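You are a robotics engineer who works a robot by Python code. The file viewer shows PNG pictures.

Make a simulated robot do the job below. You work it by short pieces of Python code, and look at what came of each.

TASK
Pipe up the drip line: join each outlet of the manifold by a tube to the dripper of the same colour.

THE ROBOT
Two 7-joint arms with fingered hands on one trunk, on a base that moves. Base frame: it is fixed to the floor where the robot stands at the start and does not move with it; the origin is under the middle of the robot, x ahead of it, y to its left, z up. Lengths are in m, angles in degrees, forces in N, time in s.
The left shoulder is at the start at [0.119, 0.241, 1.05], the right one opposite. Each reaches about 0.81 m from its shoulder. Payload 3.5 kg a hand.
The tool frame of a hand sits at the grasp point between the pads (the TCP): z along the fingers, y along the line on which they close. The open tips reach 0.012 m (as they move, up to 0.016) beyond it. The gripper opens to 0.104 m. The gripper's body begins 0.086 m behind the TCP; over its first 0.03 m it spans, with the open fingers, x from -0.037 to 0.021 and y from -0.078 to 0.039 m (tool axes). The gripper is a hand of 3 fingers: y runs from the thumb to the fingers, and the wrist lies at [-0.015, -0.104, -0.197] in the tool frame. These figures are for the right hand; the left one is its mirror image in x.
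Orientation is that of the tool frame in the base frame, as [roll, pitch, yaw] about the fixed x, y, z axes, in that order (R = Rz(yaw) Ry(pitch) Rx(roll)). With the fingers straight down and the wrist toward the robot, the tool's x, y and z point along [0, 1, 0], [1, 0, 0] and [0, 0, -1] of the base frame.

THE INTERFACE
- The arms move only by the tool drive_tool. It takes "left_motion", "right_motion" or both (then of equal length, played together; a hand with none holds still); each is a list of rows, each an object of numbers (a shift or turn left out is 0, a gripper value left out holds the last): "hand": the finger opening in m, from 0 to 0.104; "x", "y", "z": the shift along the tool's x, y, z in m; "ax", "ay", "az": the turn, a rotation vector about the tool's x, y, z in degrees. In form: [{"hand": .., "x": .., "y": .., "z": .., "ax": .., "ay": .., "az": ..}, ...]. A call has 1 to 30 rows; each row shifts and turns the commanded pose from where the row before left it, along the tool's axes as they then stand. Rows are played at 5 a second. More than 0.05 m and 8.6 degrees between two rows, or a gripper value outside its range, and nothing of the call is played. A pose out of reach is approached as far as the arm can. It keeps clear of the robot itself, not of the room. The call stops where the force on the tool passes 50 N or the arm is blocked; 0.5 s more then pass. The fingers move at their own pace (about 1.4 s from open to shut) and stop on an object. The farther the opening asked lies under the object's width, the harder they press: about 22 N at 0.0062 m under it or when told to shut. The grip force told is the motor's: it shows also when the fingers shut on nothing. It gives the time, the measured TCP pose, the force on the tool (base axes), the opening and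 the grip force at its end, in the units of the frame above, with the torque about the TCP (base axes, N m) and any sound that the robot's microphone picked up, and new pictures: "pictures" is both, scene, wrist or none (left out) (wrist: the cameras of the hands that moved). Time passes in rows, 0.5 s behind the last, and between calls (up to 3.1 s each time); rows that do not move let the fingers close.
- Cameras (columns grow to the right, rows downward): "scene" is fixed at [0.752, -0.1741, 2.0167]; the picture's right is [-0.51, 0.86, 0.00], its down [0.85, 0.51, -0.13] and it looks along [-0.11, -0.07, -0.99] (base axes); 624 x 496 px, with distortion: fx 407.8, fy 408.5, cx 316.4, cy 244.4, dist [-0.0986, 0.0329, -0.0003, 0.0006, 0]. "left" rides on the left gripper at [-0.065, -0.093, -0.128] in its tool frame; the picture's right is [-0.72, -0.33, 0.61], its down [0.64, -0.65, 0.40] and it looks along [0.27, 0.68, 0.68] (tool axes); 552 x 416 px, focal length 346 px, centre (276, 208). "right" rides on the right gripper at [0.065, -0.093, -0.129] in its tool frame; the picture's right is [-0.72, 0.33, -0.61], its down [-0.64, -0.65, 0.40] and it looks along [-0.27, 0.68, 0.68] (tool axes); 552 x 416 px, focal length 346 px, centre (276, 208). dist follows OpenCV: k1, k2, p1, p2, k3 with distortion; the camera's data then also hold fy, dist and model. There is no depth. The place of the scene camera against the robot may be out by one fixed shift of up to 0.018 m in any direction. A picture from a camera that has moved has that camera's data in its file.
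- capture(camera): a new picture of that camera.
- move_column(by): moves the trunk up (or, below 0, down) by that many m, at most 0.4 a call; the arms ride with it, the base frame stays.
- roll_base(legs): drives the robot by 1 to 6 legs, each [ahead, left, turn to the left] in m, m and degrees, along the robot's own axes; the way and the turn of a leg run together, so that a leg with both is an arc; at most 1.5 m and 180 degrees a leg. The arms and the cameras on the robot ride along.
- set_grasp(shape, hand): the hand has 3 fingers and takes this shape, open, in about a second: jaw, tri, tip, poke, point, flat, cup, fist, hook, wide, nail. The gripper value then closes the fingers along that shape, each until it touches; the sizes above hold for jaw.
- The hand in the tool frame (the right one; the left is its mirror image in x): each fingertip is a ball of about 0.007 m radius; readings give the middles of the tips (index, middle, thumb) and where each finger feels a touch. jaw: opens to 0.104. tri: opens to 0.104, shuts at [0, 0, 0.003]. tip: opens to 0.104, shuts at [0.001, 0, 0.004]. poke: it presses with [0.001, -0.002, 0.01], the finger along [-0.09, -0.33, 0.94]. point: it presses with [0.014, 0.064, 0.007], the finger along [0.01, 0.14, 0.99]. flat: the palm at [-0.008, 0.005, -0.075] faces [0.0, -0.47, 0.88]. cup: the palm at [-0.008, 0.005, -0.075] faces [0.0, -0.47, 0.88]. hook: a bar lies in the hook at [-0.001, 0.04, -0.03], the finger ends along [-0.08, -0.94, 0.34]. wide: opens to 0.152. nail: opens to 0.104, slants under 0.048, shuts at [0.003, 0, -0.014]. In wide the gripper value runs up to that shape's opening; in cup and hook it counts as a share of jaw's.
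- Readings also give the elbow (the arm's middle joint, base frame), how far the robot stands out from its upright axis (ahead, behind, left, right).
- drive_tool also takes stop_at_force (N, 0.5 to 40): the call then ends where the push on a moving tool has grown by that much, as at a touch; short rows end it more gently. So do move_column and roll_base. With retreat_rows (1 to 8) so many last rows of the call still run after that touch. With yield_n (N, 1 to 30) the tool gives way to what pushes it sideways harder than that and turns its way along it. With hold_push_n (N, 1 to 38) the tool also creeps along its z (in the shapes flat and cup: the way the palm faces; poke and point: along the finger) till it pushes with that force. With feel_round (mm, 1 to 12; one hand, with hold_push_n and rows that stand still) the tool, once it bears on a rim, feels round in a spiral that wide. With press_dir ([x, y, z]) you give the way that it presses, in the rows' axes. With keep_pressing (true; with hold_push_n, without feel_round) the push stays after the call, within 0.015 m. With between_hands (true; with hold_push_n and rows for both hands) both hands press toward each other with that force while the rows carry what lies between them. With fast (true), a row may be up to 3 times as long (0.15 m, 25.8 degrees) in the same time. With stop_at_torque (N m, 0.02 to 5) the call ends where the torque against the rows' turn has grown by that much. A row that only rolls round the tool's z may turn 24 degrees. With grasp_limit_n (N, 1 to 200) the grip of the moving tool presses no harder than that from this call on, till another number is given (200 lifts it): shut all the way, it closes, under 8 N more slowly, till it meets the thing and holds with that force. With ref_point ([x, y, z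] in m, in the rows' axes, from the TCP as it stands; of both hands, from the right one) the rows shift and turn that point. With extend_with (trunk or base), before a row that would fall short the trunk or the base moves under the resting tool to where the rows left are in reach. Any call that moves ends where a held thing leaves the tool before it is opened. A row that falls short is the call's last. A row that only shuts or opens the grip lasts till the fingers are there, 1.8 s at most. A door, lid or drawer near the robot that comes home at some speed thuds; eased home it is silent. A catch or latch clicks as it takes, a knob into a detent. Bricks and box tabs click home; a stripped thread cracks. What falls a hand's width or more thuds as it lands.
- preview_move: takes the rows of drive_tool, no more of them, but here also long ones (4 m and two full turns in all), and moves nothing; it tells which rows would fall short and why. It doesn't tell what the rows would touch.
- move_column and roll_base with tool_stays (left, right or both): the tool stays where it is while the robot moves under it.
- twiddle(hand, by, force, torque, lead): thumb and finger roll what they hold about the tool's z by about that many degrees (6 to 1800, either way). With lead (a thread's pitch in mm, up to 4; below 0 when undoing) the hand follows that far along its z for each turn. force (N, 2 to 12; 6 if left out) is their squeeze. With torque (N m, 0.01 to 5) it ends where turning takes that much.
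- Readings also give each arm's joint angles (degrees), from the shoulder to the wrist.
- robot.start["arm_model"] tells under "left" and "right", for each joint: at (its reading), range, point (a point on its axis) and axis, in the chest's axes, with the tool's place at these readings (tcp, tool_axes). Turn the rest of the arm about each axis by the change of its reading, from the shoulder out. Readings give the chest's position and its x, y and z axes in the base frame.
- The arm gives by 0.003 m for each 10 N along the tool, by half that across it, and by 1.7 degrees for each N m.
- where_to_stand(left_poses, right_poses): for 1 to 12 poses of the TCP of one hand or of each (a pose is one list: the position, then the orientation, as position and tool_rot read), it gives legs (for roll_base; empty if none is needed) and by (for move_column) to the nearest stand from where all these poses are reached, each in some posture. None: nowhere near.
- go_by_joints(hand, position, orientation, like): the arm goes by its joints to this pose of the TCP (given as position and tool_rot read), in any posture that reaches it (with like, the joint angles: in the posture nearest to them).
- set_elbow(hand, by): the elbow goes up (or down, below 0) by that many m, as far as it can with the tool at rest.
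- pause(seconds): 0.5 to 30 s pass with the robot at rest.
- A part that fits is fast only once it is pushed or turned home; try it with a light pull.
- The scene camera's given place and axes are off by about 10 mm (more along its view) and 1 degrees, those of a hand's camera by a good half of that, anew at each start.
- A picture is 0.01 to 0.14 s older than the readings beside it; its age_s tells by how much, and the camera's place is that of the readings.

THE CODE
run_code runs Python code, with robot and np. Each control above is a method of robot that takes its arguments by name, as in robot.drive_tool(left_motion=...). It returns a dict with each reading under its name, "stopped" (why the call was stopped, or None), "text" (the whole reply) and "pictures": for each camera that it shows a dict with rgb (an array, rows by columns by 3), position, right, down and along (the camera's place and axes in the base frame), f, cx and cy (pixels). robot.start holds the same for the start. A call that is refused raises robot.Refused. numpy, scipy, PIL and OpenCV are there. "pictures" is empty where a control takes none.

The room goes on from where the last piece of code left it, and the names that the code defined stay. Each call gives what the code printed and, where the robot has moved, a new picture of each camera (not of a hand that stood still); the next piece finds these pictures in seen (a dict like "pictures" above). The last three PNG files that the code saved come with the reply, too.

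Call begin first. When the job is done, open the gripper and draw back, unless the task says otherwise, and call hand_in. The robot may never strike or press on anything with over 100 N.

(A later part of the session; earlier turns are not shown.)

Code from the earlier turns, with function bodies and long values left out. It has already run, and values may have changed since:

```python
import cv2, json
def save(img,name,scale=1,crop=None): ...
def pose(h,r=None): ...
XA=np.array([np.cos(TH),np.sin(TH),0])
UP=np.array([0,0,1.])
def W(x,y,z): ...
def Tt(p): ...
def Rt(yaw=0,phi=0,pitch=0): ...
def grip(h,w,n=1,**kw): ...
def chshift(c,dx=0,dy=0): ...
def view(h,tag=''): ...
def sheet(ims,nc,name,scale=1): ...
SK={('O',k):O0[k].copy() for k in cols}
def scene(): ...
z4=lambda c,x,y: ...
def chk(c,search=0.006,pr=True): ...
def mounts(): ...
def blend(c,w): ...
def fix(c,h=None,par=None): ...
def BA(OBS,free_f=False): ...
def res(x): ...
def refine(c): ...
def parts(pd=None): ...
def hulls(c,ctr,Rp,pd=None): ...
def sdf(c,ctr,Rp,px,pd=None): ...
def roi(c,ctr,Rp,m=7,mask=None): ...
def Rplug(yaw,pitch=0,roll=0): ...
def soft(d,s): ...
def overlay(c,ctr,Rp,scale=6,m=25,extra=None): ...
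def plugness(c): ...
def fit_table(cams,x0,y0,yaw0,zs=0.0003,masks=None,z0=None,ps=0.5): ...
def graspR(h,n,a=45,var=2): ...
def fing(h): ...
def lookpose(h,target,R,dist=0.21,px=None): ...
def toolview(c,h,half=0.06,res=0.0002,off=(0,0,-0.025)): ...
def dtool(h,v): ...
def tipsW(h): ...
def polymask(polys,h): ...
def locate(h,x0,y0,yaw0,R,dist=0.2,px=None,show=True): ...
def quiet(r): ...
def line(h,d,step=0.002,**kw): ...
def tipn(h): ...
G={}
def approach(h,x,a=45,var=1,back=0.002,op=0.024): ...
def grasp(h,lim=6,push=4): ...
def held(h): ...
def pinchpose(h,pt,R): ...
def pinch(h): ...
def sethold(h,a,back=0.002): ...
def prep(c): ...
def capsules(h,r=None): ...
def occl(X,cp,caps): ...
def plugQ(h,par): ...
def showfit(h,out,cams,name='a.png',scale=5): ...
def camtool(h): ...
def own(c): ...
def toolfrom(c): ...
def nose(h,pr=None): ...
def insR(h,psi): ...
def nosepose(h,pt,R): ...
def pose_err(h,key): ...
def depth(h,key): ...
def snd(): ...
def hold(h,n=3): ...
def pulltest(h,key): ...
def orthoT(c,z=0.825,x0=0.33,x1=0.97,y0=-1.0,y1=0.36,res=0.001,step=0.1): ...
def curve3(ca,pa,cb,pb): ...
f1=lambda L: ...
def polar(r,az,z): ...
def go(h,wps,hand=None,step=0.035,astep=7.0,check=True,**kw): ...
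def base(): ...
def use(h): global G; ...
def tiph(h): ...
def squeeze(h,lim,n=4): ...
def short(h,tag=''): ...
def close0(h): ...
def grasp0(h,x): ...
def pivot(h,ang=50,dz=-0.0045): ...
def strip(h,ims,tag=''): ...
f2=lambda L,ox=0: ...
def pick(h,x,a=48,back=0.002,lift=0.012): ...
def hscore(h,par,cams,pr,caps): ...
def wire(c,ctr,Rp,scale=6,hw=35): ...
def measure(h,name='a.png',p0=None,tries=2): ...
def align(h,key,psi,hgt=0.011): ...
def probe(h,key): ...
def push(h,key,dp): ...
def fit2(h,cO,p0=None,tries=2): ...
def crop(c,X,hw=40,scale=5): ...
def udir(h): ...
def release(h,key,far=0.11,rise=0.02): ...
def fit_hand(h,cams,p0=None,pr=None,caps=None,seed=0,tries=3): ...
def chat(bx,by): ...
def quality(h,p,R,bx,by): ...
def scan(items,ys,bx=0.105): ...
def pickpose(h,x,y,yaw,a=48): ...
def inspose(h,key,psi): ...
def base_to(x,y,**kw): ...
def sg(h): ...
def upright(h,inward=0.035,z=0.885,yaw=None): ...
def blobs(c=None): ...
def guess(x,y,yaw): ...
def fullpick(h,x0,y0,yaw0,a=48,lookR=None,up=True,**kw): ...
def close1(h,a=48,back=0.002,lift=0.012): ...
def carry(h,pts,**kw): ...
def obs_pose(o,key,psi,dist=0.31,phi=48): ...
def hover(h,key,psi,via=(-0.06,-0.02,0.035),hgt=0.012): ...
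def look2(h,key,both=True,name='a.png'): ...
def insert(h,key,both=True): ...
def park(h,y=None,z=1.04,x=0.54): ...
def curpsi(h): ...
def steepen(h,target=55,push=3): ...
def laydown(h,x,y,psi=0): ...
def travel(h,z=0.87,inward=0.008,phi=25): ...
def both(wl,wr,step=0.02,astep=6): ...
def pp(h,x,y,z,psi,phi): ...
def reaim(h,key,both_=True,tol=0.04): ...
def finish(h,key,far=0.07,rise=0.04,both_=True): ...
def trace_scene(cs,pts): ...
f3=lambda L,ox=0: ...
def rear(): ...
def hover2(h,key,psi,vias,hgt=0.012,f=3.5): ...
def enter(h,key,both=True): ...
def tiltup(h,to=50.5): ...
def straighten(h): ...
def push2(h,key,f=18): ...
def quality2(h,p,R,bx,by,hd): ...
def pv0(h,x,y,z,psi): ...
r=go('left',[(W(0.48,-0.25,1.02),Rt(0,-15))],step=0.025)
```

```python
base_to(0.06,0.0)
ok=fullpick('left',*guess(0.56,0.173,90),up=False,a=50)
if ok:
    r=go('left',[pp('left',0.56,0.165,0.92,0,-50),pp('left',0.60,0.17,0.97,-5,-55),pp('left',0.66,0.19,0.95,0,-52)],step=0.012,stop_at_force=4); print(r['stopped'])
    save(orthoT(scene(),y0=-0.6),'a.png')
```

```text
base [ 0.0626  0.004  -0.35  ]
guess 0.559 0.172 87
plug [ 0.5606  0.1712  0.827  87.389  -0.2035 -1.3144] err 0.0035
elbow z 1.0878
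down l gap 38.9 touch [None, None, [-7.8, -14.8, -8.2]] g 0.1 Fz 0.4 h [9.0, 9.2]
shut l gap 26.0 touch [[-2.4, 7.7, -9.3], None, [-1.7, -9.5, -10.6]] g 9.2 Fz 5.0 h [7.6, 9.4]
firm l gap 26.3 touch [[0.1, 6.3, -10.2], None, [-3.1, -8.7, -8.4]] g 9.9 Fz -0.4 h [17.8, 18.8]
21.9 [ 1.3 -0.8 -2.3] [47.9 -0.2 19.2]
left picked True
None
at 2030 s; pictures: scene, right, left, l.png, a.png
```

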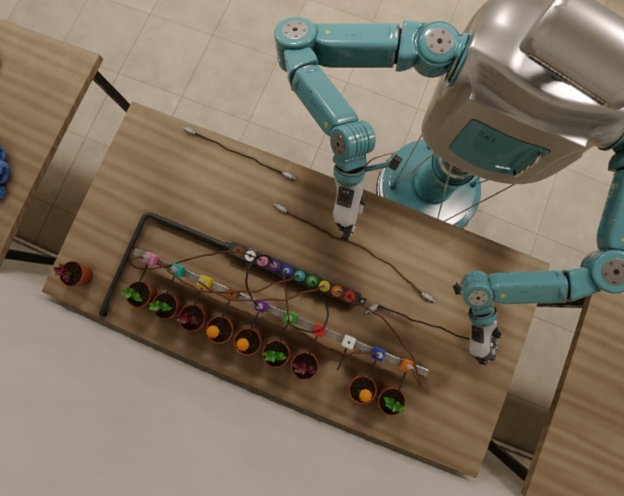

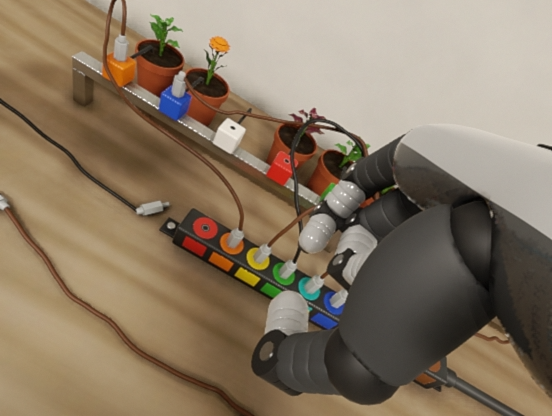

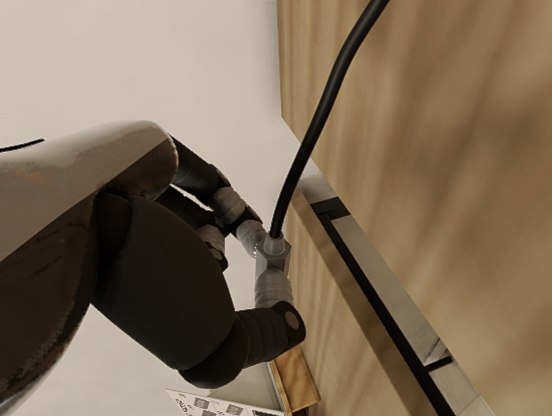

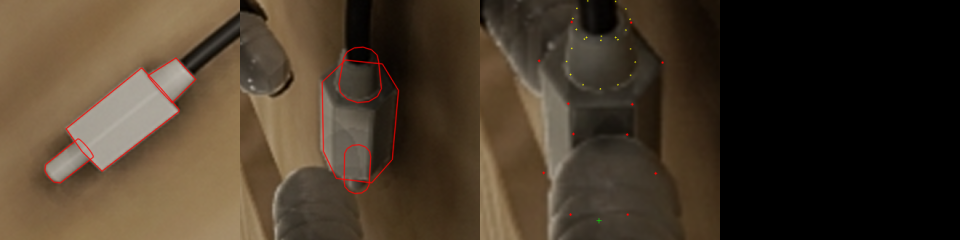

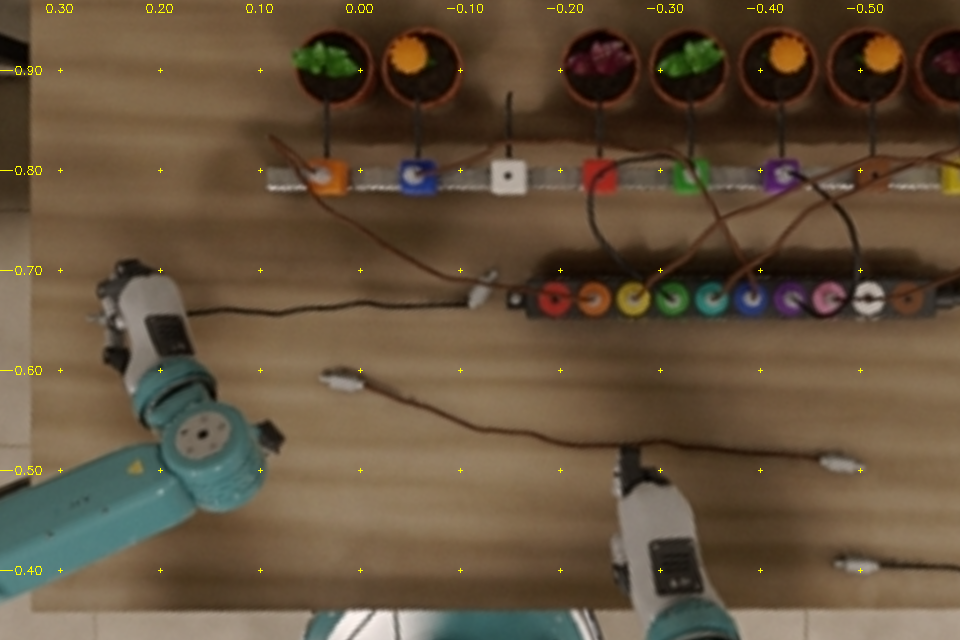

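```python
r=go('left',[pp('left',0.66,0.25,0.91,0,-48)],step=0.012,stop_at_force=4); print(r['stopped'])
r=base_to(0.06,0.14,stop_at_force=4); print(r['stopped'],Tt(pinch('left')))
r=go('left',[pp('left',0.56,0.385,0.90,12,-45),pp('left',0.47,0.39,0.90,25,-45)],step=0.012,stop_at_force=4); print(r['stopped'])
r=base_to(0.03,0.22,stop_at_force=4); print(r['stopped'],Tt(pinch('left')))
v,im=measure('left',None,G['par'],1)
save(orthoT(scene(),y0=-0.4,y1=0.6),'a.png')
```

```text
None
base [ 0.0618  0.1438 -0.45  ]
None [0.6611 0.3896 0.9112]
None
base [ 0.0326  0.2193 -0.45  ]
None [0.4385 0.4677 0.9005]
25.0 [ 1.1 -0.7 -3.8] [42.4  0.9 10.2]
at 2048 s; pictures: scene, right, left, a.png
```

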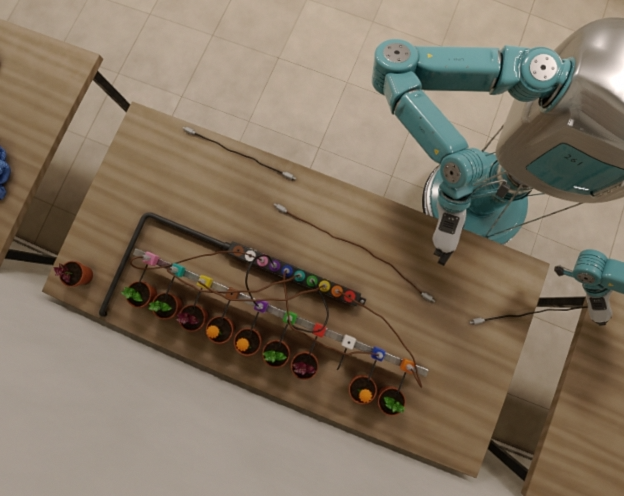

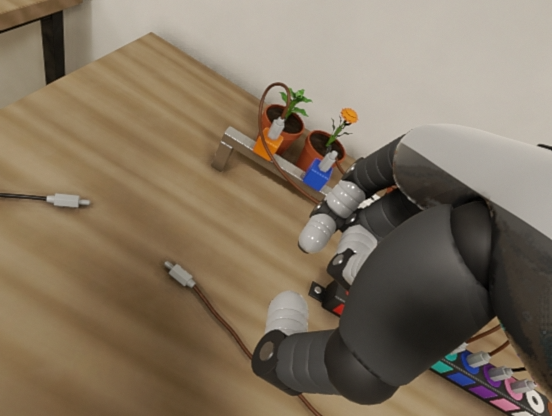

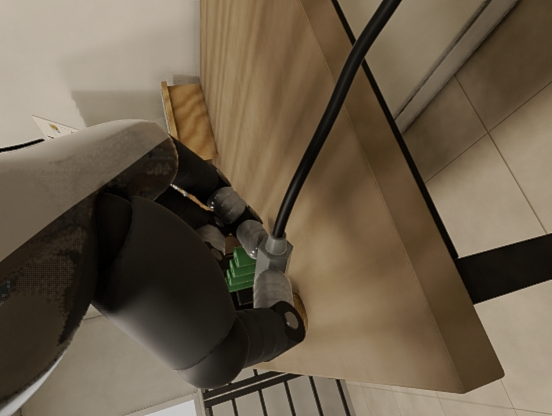

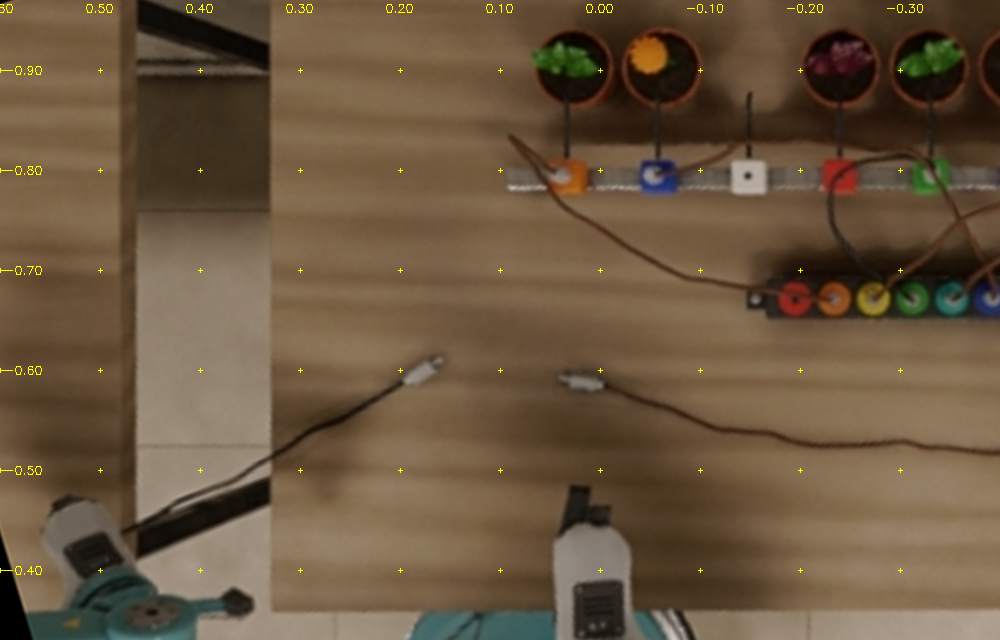

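```python
it=pickpose('right',0.60,0.178,-58)
for bx in (0.1,0.05): print([quality2(*it,bx,by,0) for by in (0.2,0.25,0.3,0.35,0.4)])
r=go('left',[pp('left',0.45,0.45,0.89,20,0)],step=0.012,astep=6,stop_at_force=4); print(r['stopped'])
r=base_to(0.06,0.27,tool_stays='left')
ok=fullpick('right',*guess(0.60,0.178,-58),up=False,a=50) and travel('right',phi=10,inward=0.015)
use('left'); v,im=measure('left',None,G['par'],1)
```

```text
[26, 29, 32, 35, 40]
[24, 33, 37, 40, 45]
None
base [ 0.0589  0.2721 -0.75  ]
no blob near
plug [  0.6064   0.1645   0.8268 -54.2017  -0.134    3.0082] err 0.0056
off target 0.0053 m 0.3 deg
elbow z 1.0685
down r gap 38.6 touch [None, None, [7.0, -14.5, -7.8]] g 0.1 Fz 0.2 h [8.4, 9.9]
shut r gap 27.1 touch [[3.3, 8.2, -10.1], None, [2.6, -8.9, -10.5]] g 9.0 Fz 6.4 h [7.8, 10.6]
firm r gap 25.4 touch [[1.6, 6.3, -10.6], None, [2.0, -9.6, -9.9]] g 9.9 Fz 0.1 h [17.4, 18.4]
29.0 [ 1.8 -0.3 -2. ] [ 44.3   0.1 -15.8]
right picked True
travel r gap 25.1 touch [[1.2, 6.4, -11.5], None, [1.4, -8.1, -11.3]] g 9.8 Fz 0.0 h [48.5, 51.1]
23.4 [ 1.1 -0.6 -4.4] [41.7  1.2  7.5]
at 2071 s; pictures: scene, right, left, r.png
```

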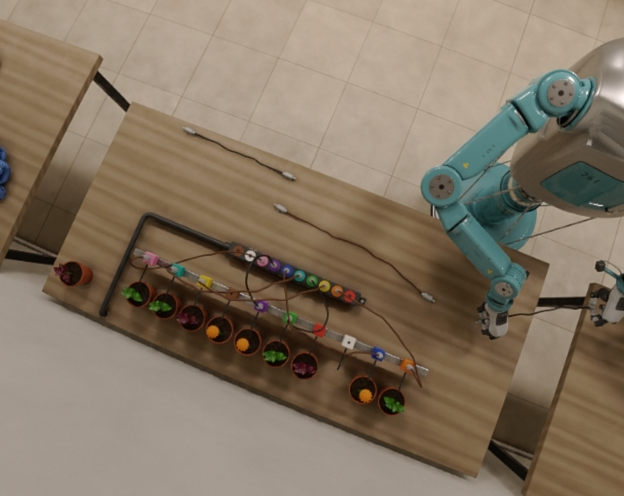

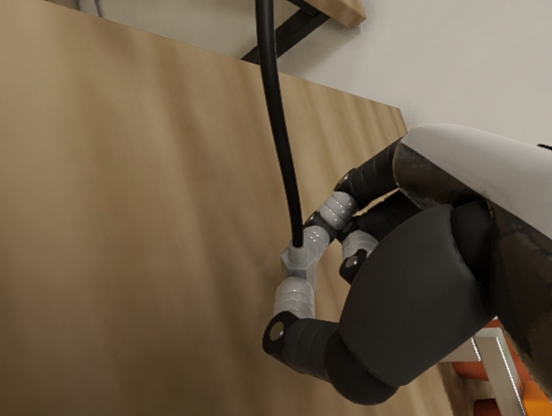

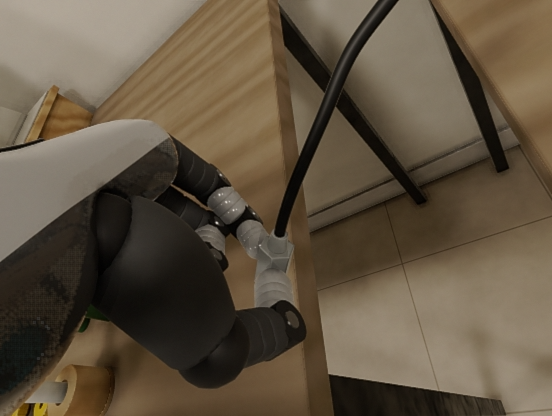

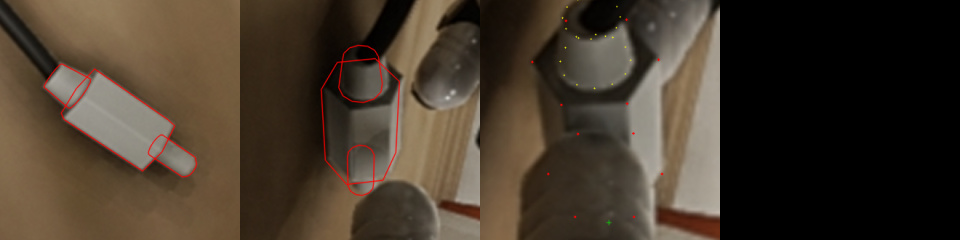

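```python
both(pp('left',0.48,0.41,0.96,10,15),pp('right',0.53,0.16,0.95,10,15))
both(pp('left',0.50,0.40,0.96,5,20),pp('right',0.50,0.15,0.96,-5,20))
base_to(0.10,-0.35)
print(Tt(pinch('left')),Tt(pinch('right')))
both(pp('left',0.575,-0.175,0.94,15,45),pp('right',0.55,-0.36,0.945,-14,45))
for h in ('left','right'):
    use(h); measure(h,None,G['par'],1)
```

```text
base [ 0.1086 -0.3492  0.05  ]
[ 0.5457 -0.216   0.9621] [ 0.5493 -0.467   0.9597]
25.7 [ 1.9 -0.7 -4.1] [41.2  0.5  9.2]
23.0 [ 0.1 -0.3 -1.9] [ 48.1   0.5 -10.6]
at 2079 s; pictures: scene, right, left
```

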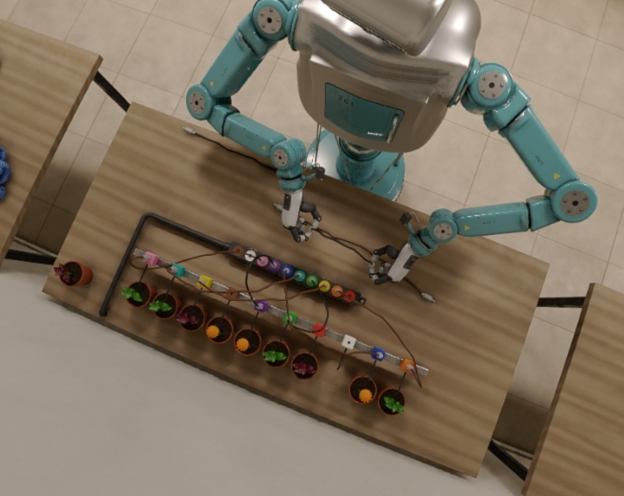

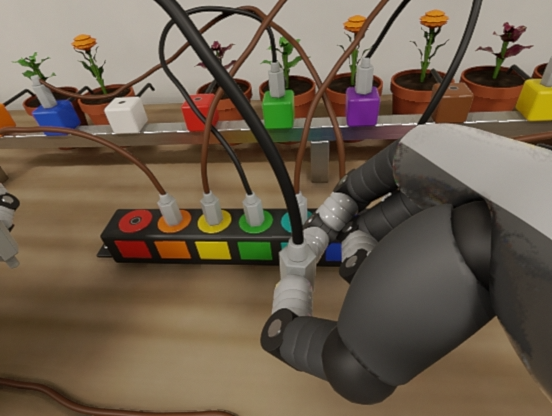

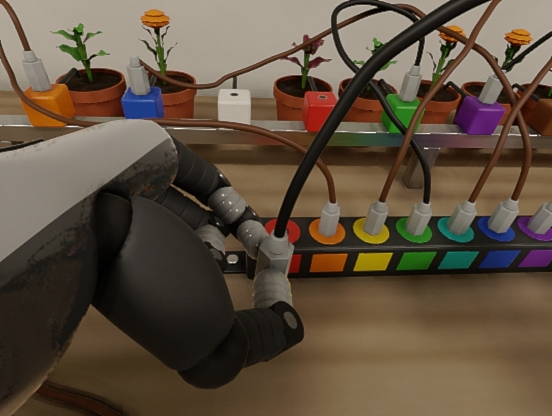

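```python
key=('O','red'); use('left'); R=insR('left',24)
r=go('left',[nosepose('left',SK[key]+W(-0.07,0.012,0.02),R)],step=0.012,stop_at_force=3)
p,Ro=obs_pose('right',key,-14,0.32)
r=go('right',[(p-0.01*XA,Ro)],step=0.02,stop_at_force=3); print(r['stopped'])
r=go('left',[nosepose('left',SK[key]+W(0,0,0.014),R)],step=0.006,stop_at_force=3); print(r['stopped'],Tt(r['left_wrist_force']))
v,im=measure('left',None,G['par'],1); R=insR('left',24)
r=go('left',[nosepose('left',SK[key]+W(0,0,0.012),R)],step=0.004,stop_at_force=3)
look2('left',key,True)
```

```text
None
off target 0.0036 m 0.3 deg
None [ 0.1383 -0.4253  0.    ]
24.0 [ 1.8 -0.7 -4.2] [40.6  0.9 10.5]
55.5 [ 1.6 -0.6 -4.2] [40.4  1.9  8.4]
nose [-0.4  2.1 13.1] axis [ 0.011  0.016 -1.   ] holes [2, 2]
at 2087 s; pictures: scene, right, left, a.png
```

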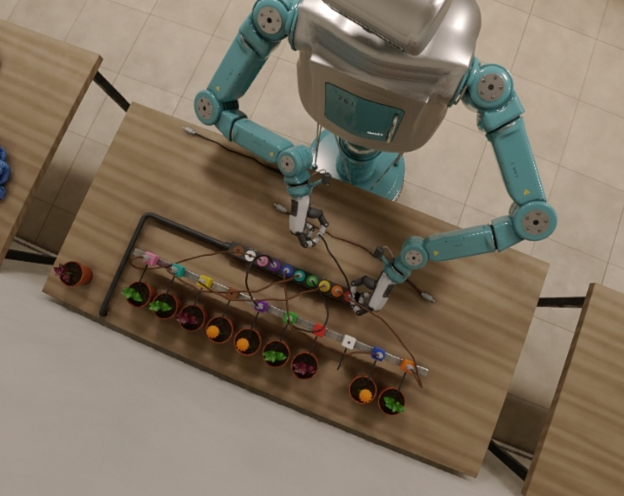

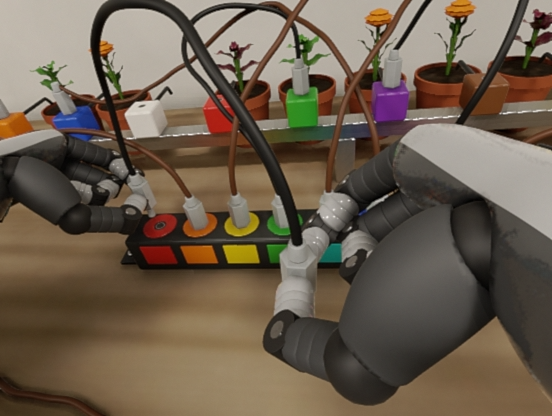

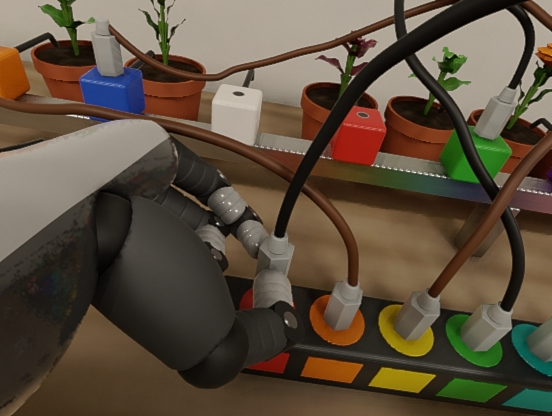

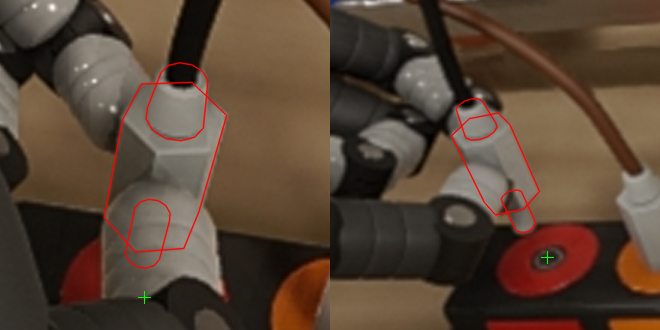

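```python
ok=finish('left',key,0.04,0.0)
if ok:
    p,R=pose('left'); r=go('left',[(p+W(-0.07,0.03,0.015),None),(W(0.55,-0.08,1.0),None)],step=0.01,stop_at_force=2.5); print(r['stopped'])
```

```text
56.1 [ 1.6 -0.4 -4.6] [40.4 -0.8 10.6]
nose [-0.9 -0.3  4.5] axis [-0.03  -0.004 -1.   ] holes [2, None]
probe True [-0.9  1.3 -6.8] []
push False [  0.5   0.4 -13.7] [-1.   0.9  8.8] [('heard', 'snap')]
 l gap 24.1 touch [[-1.0, 4.9, -10.2], None, [-0.7, -8.7, -9.6]] g 22.1 Fz 8.8 h [52.5, 53.6]
snap True
pull: F 0.9 -> -3.7 depth -13.8 -> -10.9 []
released True
None
at 2114 s; pictures: scene, left, a.png
```

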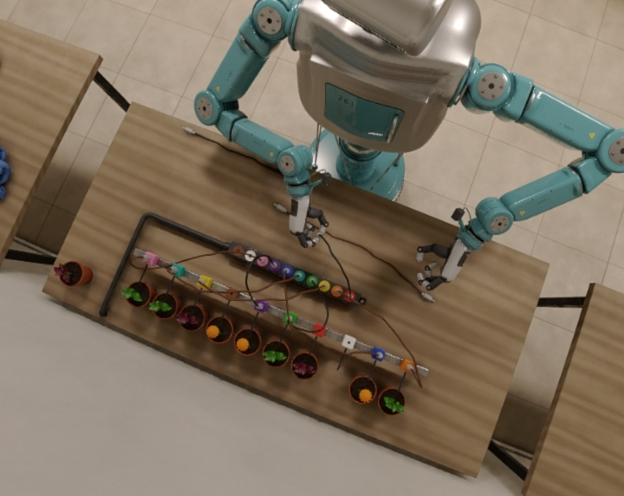

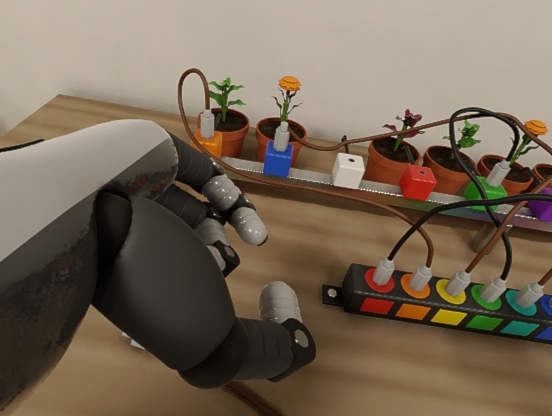

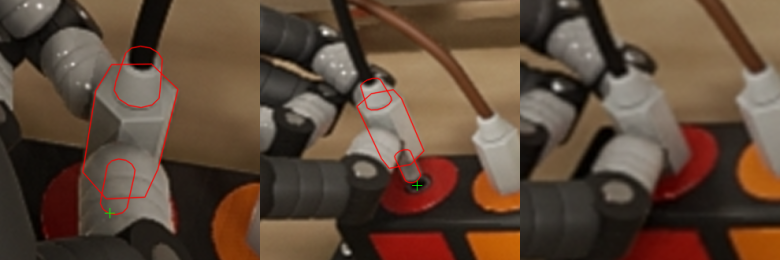

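```python
carry('right',[((0.565,-0.31,1.0),-14)],stop_at_force=3)
r=go('left',[(W(0.55,-0.06,1.04),Rt(0,-35))],step=0.02,stop_at_force=3)
base_to(0.10,-0.13,tool_stays='right')
carry('right',[((0.60,-0.24,1.06),-18),((0.67,-0.18,1.08),-20),((0.75,-0.175,1.05),-20)],stop_at_force=3,step=0.015)
v,im=measure('right',None,G['par'],1)
key=('D','red')
p,R=lookpose('left',SK[key]+0.012*UP,Rt(4,-48),0.38,(410,170)); print(Tt(p))
r=go('left',[(p,R)],step=0.02,stop_at_force=3); print(r['stopped'])
use('right'); R=insR('right',-18)
r=go('right',[nosepose('right',SK[key]+W(-0.02,0.055,0.06),R),nosepose('right',SK[key]+W(-0.012,0.045,0.022),R)],step=0.008,stop_at_force=3); print(r['stopped'],Tt(r['right_wrist_force']))
c=view('left'); save(crop(fix(c),SK[key]+0.03*UP,110,3),'a.png')
```

```text
base [ 0.1009 -0.1277 -0.05  ]
20.9 [-0.1 -0.5 -0.9] [ 40.7  -0.1 -10.1]
[ 0.6449 -0.0554  0.9874]
None
off target 0.0031 m 0.2 deg
None [0.8357 0.1777 0.1   ]
at 2151 s; pictures: scene, right, left, a.png
```

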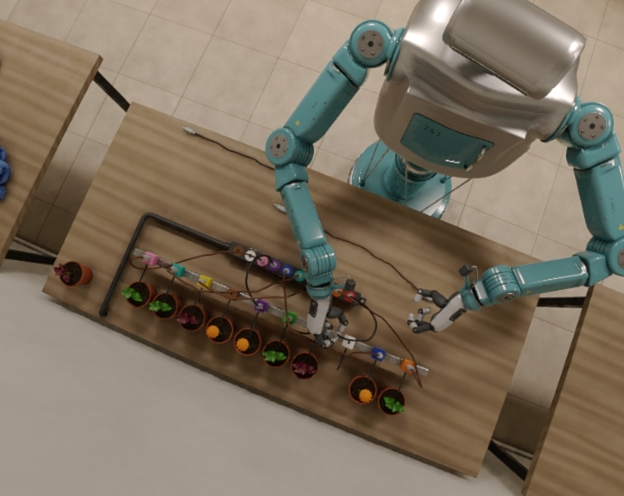

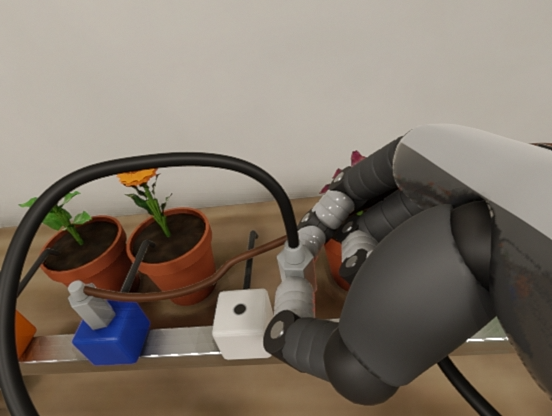

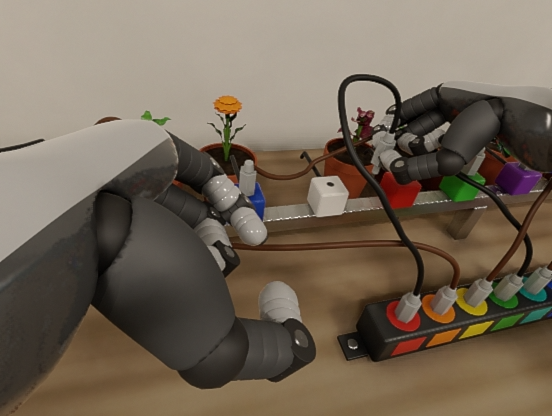

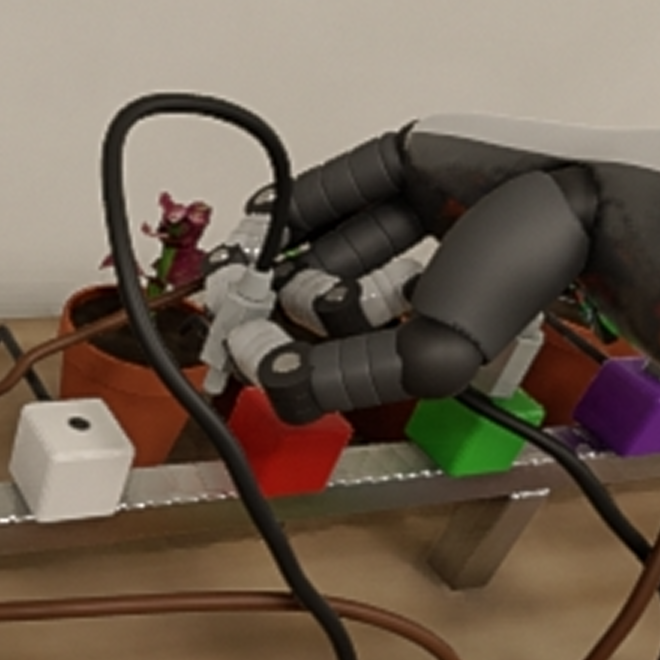

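```python
v,im=measure('right',None,G['par'],1); R=insR('right',-18)
r=go('right',[nosepose('right',SK[key]+W(0,0,0.018),R),nosepose('right',SK[key]+0.012*UP,R)],step=0.005,stop_at_force=3); r=hold('right'); print(r['stopped'],Tt(r['right_wrist_force']),Tt(r['right_wrist_torque']))
look2('right',key,True)
c=view('left'); save(crop(fix(c),SK[key]+W(0,-0.02,0.02),70,4),'b.png')
```

```text
20.7 [ 1.6 -1.  -2.1] [ 43.9   0.2 -12.7]
off target 0.0034 m 0.6 deg
None [ 0.0795  1.2015 -1.2   ] [-0.0015 -0.0099  0.    ]
65.3 [ 1.7 -0.2 -2. ] [ 42.    0.5 -12.4]
nose [ 1.  -0.8 14.5] axis [-0.01  -0.027 -1.   ] holes [1, 1]
at 2155 s; pictures: scene, right, a.png, b.png
```

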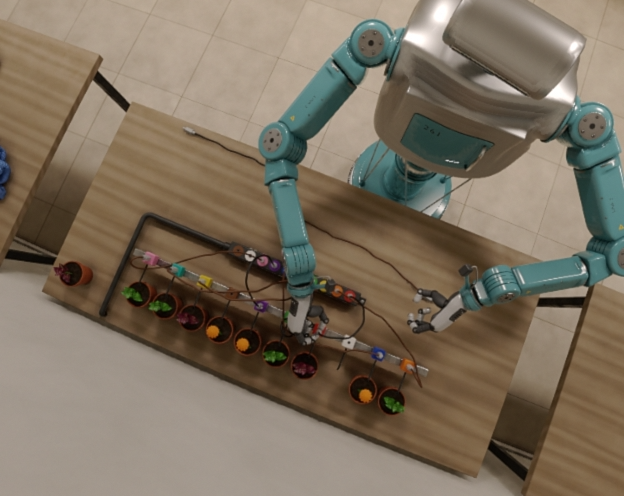

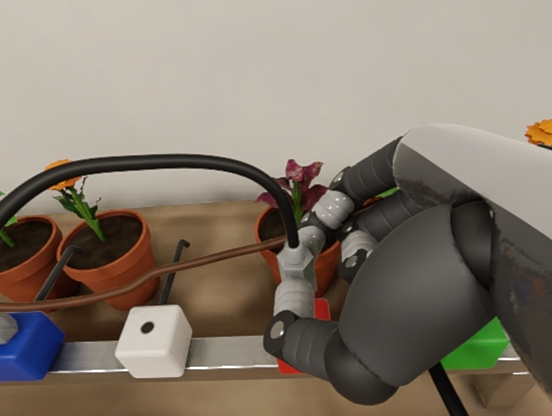

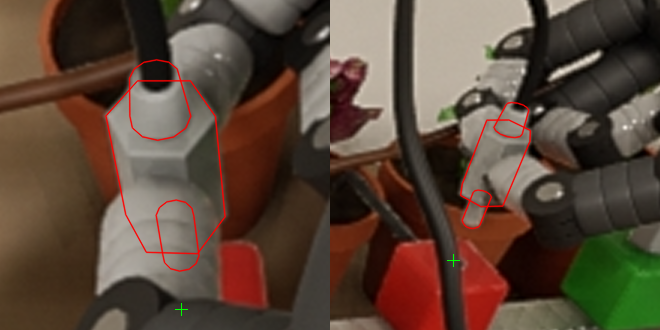

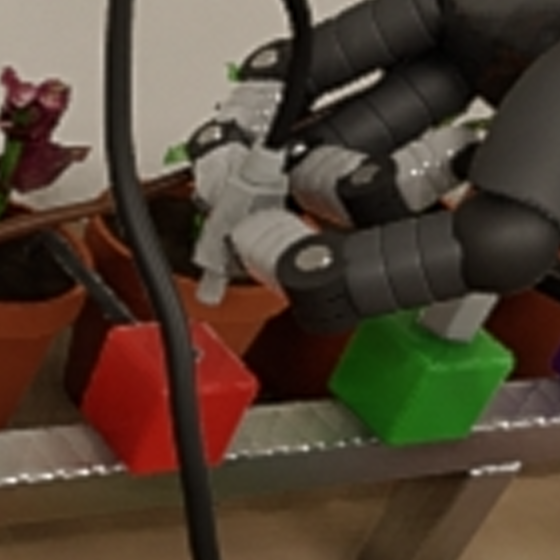

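```python
p,R=lookpose('left',SK[key]+0.012*UP,Rt(16,-48),0.37,(410,185)); print(Tt(p))
r=go('left',[(p,R)],step=0.015,stop_at_force=3); print(r['stopped'])
look2('right',key,True,'b.png')
```

```text
[ 0.6257 -0.0924  0.9942]
None
62.5 [ 1.4 -0.5 -2. ] [ 42.4  -1.3 -11.1]
nose [ 0.1 -0.3 14.9] axis [-0.037 -0.011 -0.999] holes [1, 2]
at 2157 s; pictures: scene, left, b.png
```

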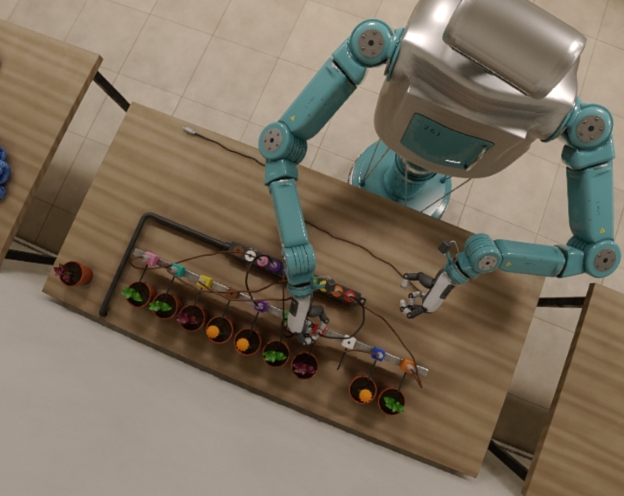

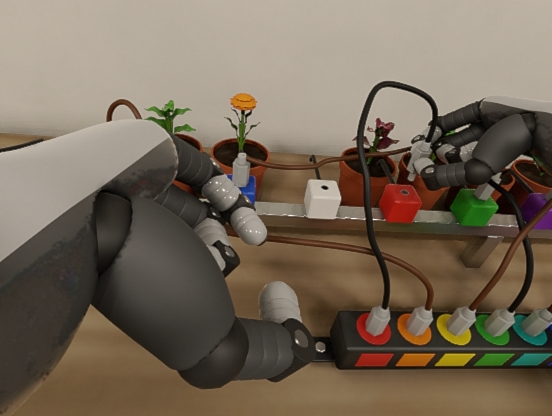

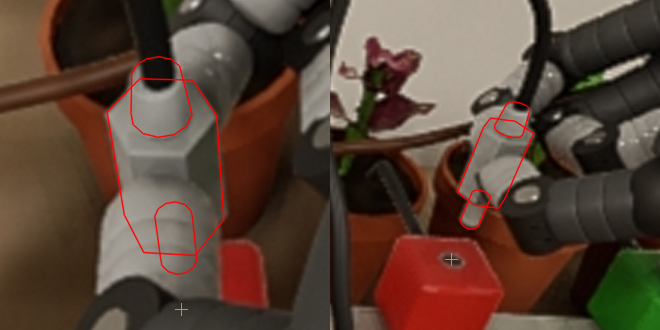

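```python
reaim('right',key,True,0.03)
dp=enter('right',key); r=hold('right'); print(Tt(r['right_wrist_force']).round(1),Tt(r['right_wrist_torque']).round(2))
ok=False
if dp[2]<-3.5:
    ok=push2('right',key,16)
c=view('left'); save(crop(fix(c),SK[key]+W(0,-0.0,0.02),70,4),'a.png')
```

```text
63.1 [ 1.  -0.8 -1.9] [ 43.    2.3 -16. ]
nose [ 1.2  0.  14.5] axis [ 0.07  -0.014 -0.997] holes [1, 1]
62.9 [ 1.6 -0.4 -2. ] [ 42.7   2.3 -15.9]
nose [ 1.5 -0.9  4.1] axis [ 0.067 -0.019 -0.998] holes [1, 1]
62.8 [ 1.5 -0.6 -2. ] [ 43.1   1.7 -16. ]
nose [-0.9  1.2  3.6] axis [ 0.057 -0.01  -0.998] holes [1, 1]
62.5 [ 1.6 -0.4 -2. ] [ 43.1   2.2 -15.5]
nose [-0.2 -0.6  3.9] axis [ 0.068 -0.012 -0.998] holes [1, 1]
probe True [ 1.8 -0.4 -5.3] [] [-0.02 -0.01  0.01]
[ 2.   0.9 -0.1] [-0.02 -0.04  0.03]
push False [  1.5   0.4 -13. ] [-2.  -2.1 14.1] [-0.09  0.05  0.08] [('heard', 'snap')]
 r gap 22.9 touch [[0.7, 5.1, -9.8], None, [-0.2, -8.2, -10.1]] g 21.8 Fz 14.1 h [119.2, 117.9]
at 2169 s; pictures: scene, right, a.png
```

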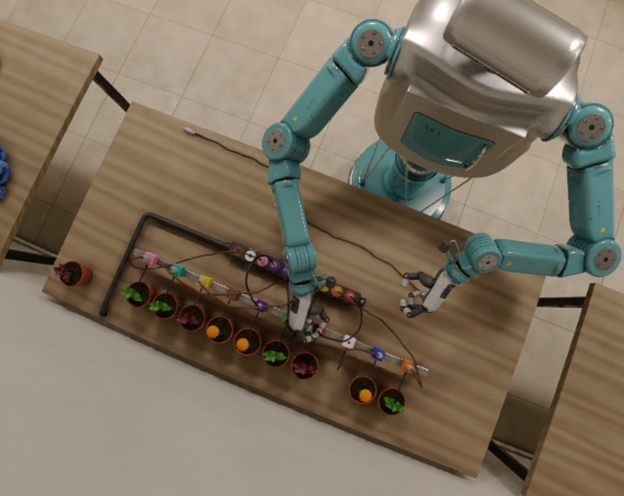

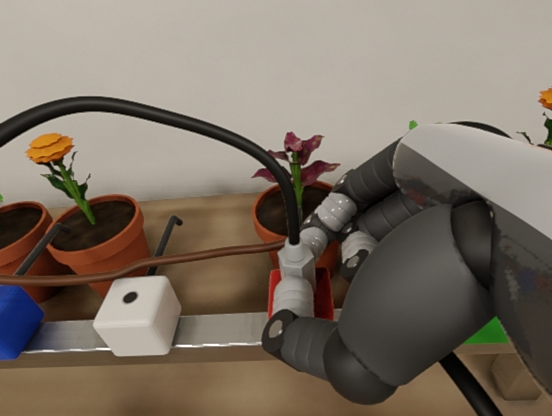

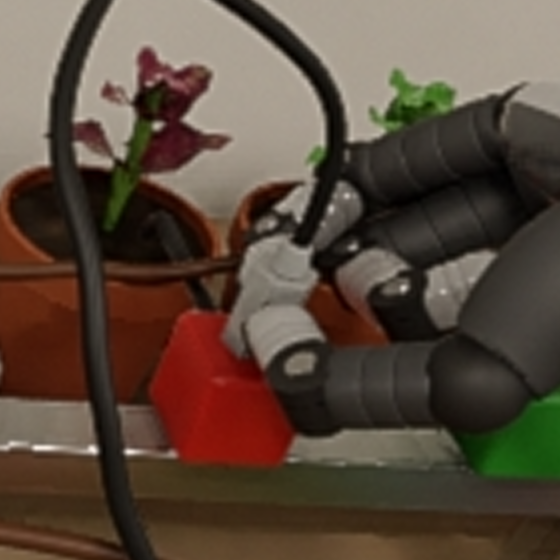

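```python
print(pulltest('right',key)); 
ok=release('right',key,0.028,0.03); print(ok)
c0=view('left'); p,R=pose('right')
if ok: r=go('right',[(p+0.06*UP-0.015*XA,None)],step=0.008,stop_at_force=2.5); print(r['stopped'])
c1=view('left')
sheet([cv2.resize(c['rgb'][20:360,276:552],None,fx=2.2,fy=2.2,interpolation=cv2.INTER_CUBIC) for c in (c0,c1)],2,'a.png')
```

```text
pull: F 3.5 -> -6.6 depth -12.7 -> -11.4 []
True
off target 0.0038 m 0.5 deg
True
None
at 2186 s; pictures: scene, right, a.png
```

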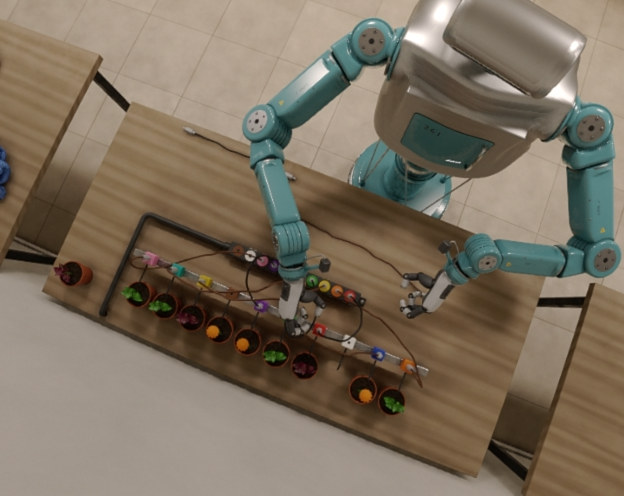

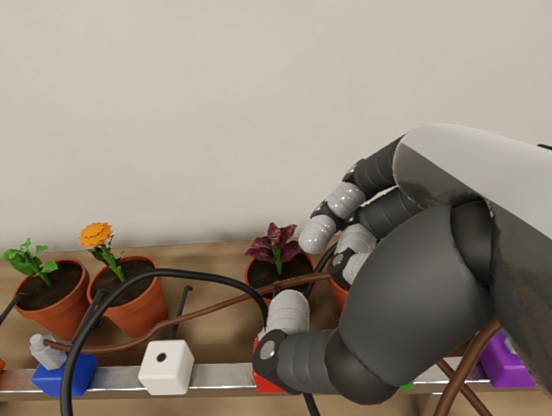

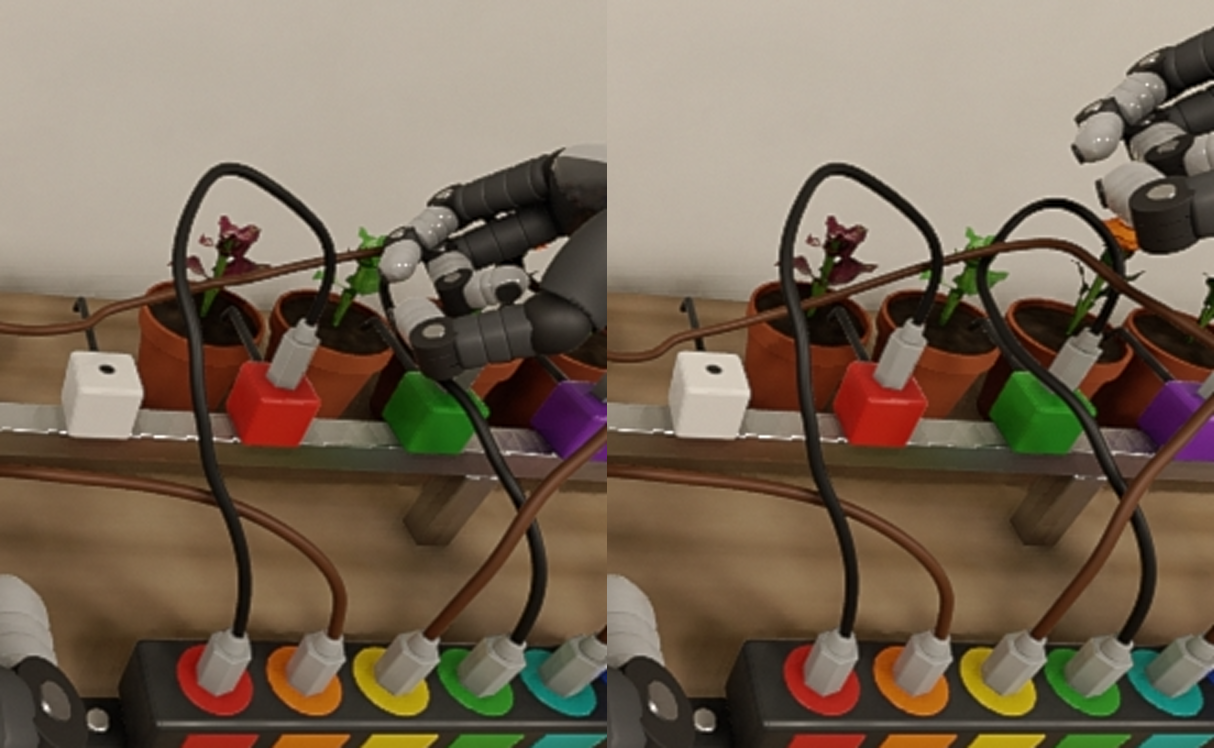

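```python
p,R=pose('right')
r=go('right',[(p+0.05*UP-0.06*XA,None),(W(0.56,-0.42,1.10),Rt(0,20))],step=0.02,stop_at_force=2.5); print(r['stopped'])
r=go('left',[(W(0.56,0.02,1.03),Rt(0,-15))],step=0.025,stop_at_force=3); print(r['stopped'])
base_to(0.07,-0.23)
ok=fullpick('left',*guess(0.59,0.018,80),up=False,a=50) and travel('left')
if ok: ok=fullpick('right',*guess(0.508,-0.48,-105),up=False,a=50) and travel('right')
```

```text
None
None
base [ 0.0654 -0.2308 -0.15  ]
guess 0.587 0.014 81
plug [ 0.589   0.0166  0.8268 79.6892 -0.0754 -1.7181] err 0.0051
elbow z 1.0881
down l gap 39.0 touch [[-6.3, 14.8, -5.9], None, [-8.0, -15.3, -8.0]] g 0.0 Fz 0.4 h [9.8, 11.0]
shut l gap 25.3 touch [[-2.5, 7.7, -9.4], None, [-3.3, -8.2, -10.8]] g 9.5 Fz 6.0 h [8.2, 10.9]
firm l gap 25.3 touch [[0.4, 6.1, -9.3], None, [-1.7, -9.9, -11.7]] g 10.2 Fz 0.0 h [17.1, 18.3]
23.9 [ 2.9 -0.4 -0. ] [46.8 -0.2 10.3]
left picked True
travel l gap 25.3 touch [[0.3, 6.5, -11.0], None, [-2.4, -8.9, -10.7]] g 10.1 Fz 0.3 h [50.7, 51.7]
guess 0.506 -0.482 -96
off target 0.0038 m 0.1 deg
plug [  0.5081  -0.4821   0.827  -95.2069  -0.1557   3.8263] err 0.0031
off target 0.0033 m 0.1 deg
elbow z 1.113
down r gap 40.4 touch [[6.9, 15.9, -6.3], None, [7.9, -15.6, -7.9]] g 0.2 Fz 1.5 h [9.1, 10.2]
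shut r gap 25.9 touch [[1.5, 7.7, -9.2], None, [3.5, -9.1, -10.3]] g 9.2 Fz 5.5 h [8.9, 9.9]
firm r gap 24.2 touch [[0.8, 6.5, -10.3], None, [1.4, -8.1, -10.1]] g 9.6 Fz 0.0 h [15.1, 17.4]
22.7 [ 1.9 -0.2  0. ] [ 47.6  -0.9 -10.6]
right picked True
off target 0.0032 m 0.5 deg
travel r gap 24.2 touch [[1.2, 5.3, -10.6], None, [0.9, -7.8, -9.8]] g 9.9 Fz -1.4 h [51.8, 54.4]
at 2242 s; pictures: scene, right, left, l.png, r.png
```

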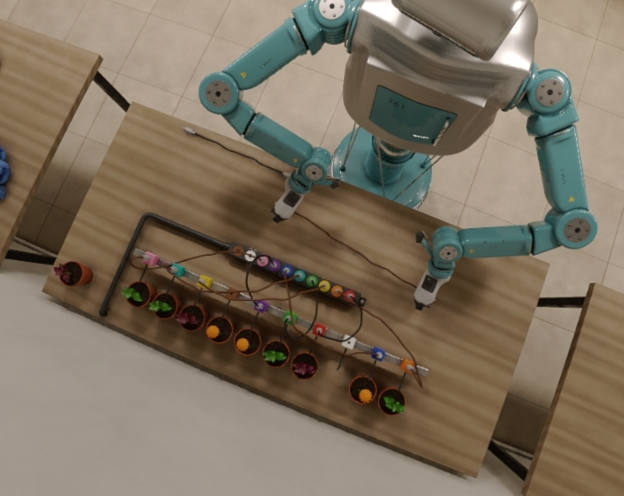

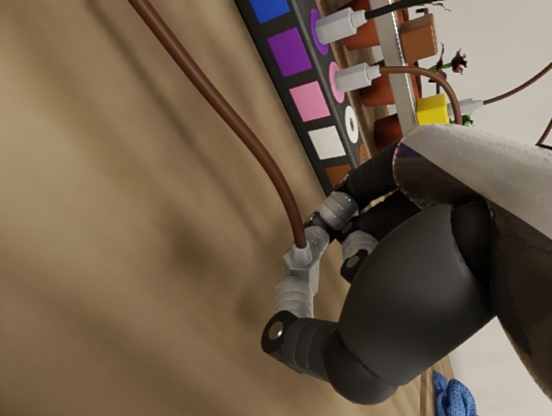

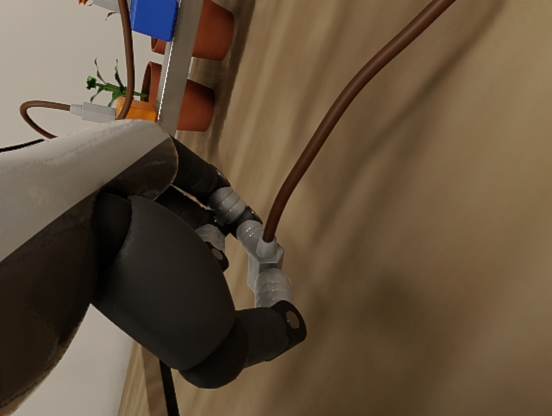

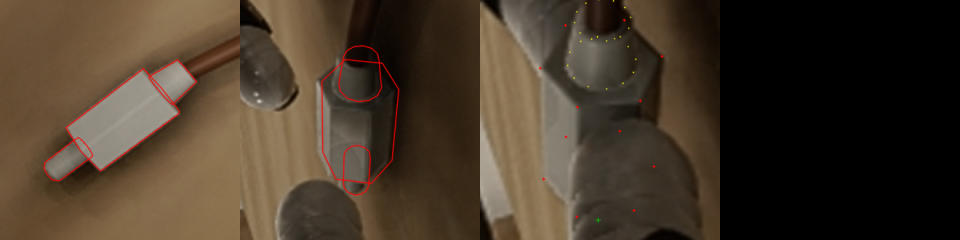

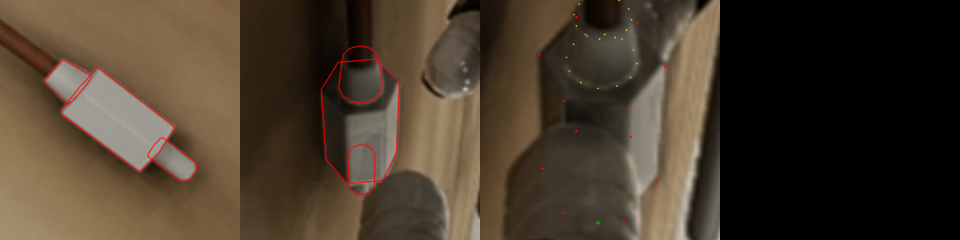

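```python
both(pp('left',0.53,-0.03,0.95,0,-5),pp('right',0.52,-0.44,0.95,0,-5))
base_to(0.10,-0.34)
print(Tt(pinch('left')),Tt(pinch('right')))
both(pp('left',0.55,-0.29,0.96,14,45),pp('right',0.575,-0.52,0.94,-20,45))
for h in ('left','right'):
    use(h); measure(h,None,G['par'],1)
key=('O','white'); use('right'); R=insR('right',-24)
r=go('right',[nosepose('right',SK[key]+W(-0.07,-0.012,0.02),R)],step=0.012,stop_at_force=3)
p,Ro=obs_pose('left',key,12,0.32); print(Tt(p))
r=go('left',[(p-0.012*XA,Ro)],step=0.02,stop_at_force=3); print(r['stopped'])
r=go('right',[nosepose('right',SK[key]+W(0,0,0.014),R)],step=0.006,stop_at_force=3); print(r['stopped'],Tt(r['right_wrist_force']))
v,im=measure('right',None,G['par'],1); R=insR('right',-24)
r=go('right',[nosepose('right',SK[key]+W(0,0,0.012),R)],step=0.004,stop_at_force=3)
look2('right',key,True)
```

```text
base [ 0.1082 -0.3358  0.05  ]
[ 0.5676 -0.1405  0.9478] [ 0.5563 -0.5488  0.9488]
25.5 [ 3.2 -0.6 -0.3] [44.8  0.4 10.7]
23.1 [ 1.6 -0.4  0. ] [ 47.1   0.2 -11.4]
[ 0.5759 -0.366   0.9265]
None
None [0.4699 0.435  1.5   ]
23.4 [ 1.8 -0.7 -0.3] [ 49.   -0.  -14.1]
45.2 [ 1.7 -0.5 -0.5] [ 49.6   0.6 -17.9]
nose [ 1.3  0.4 12.3] axis [ 0.015  0.002 -1.   ] holes [1, 1]
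at 2258 s; pictures: scene, right, left, a.png
```

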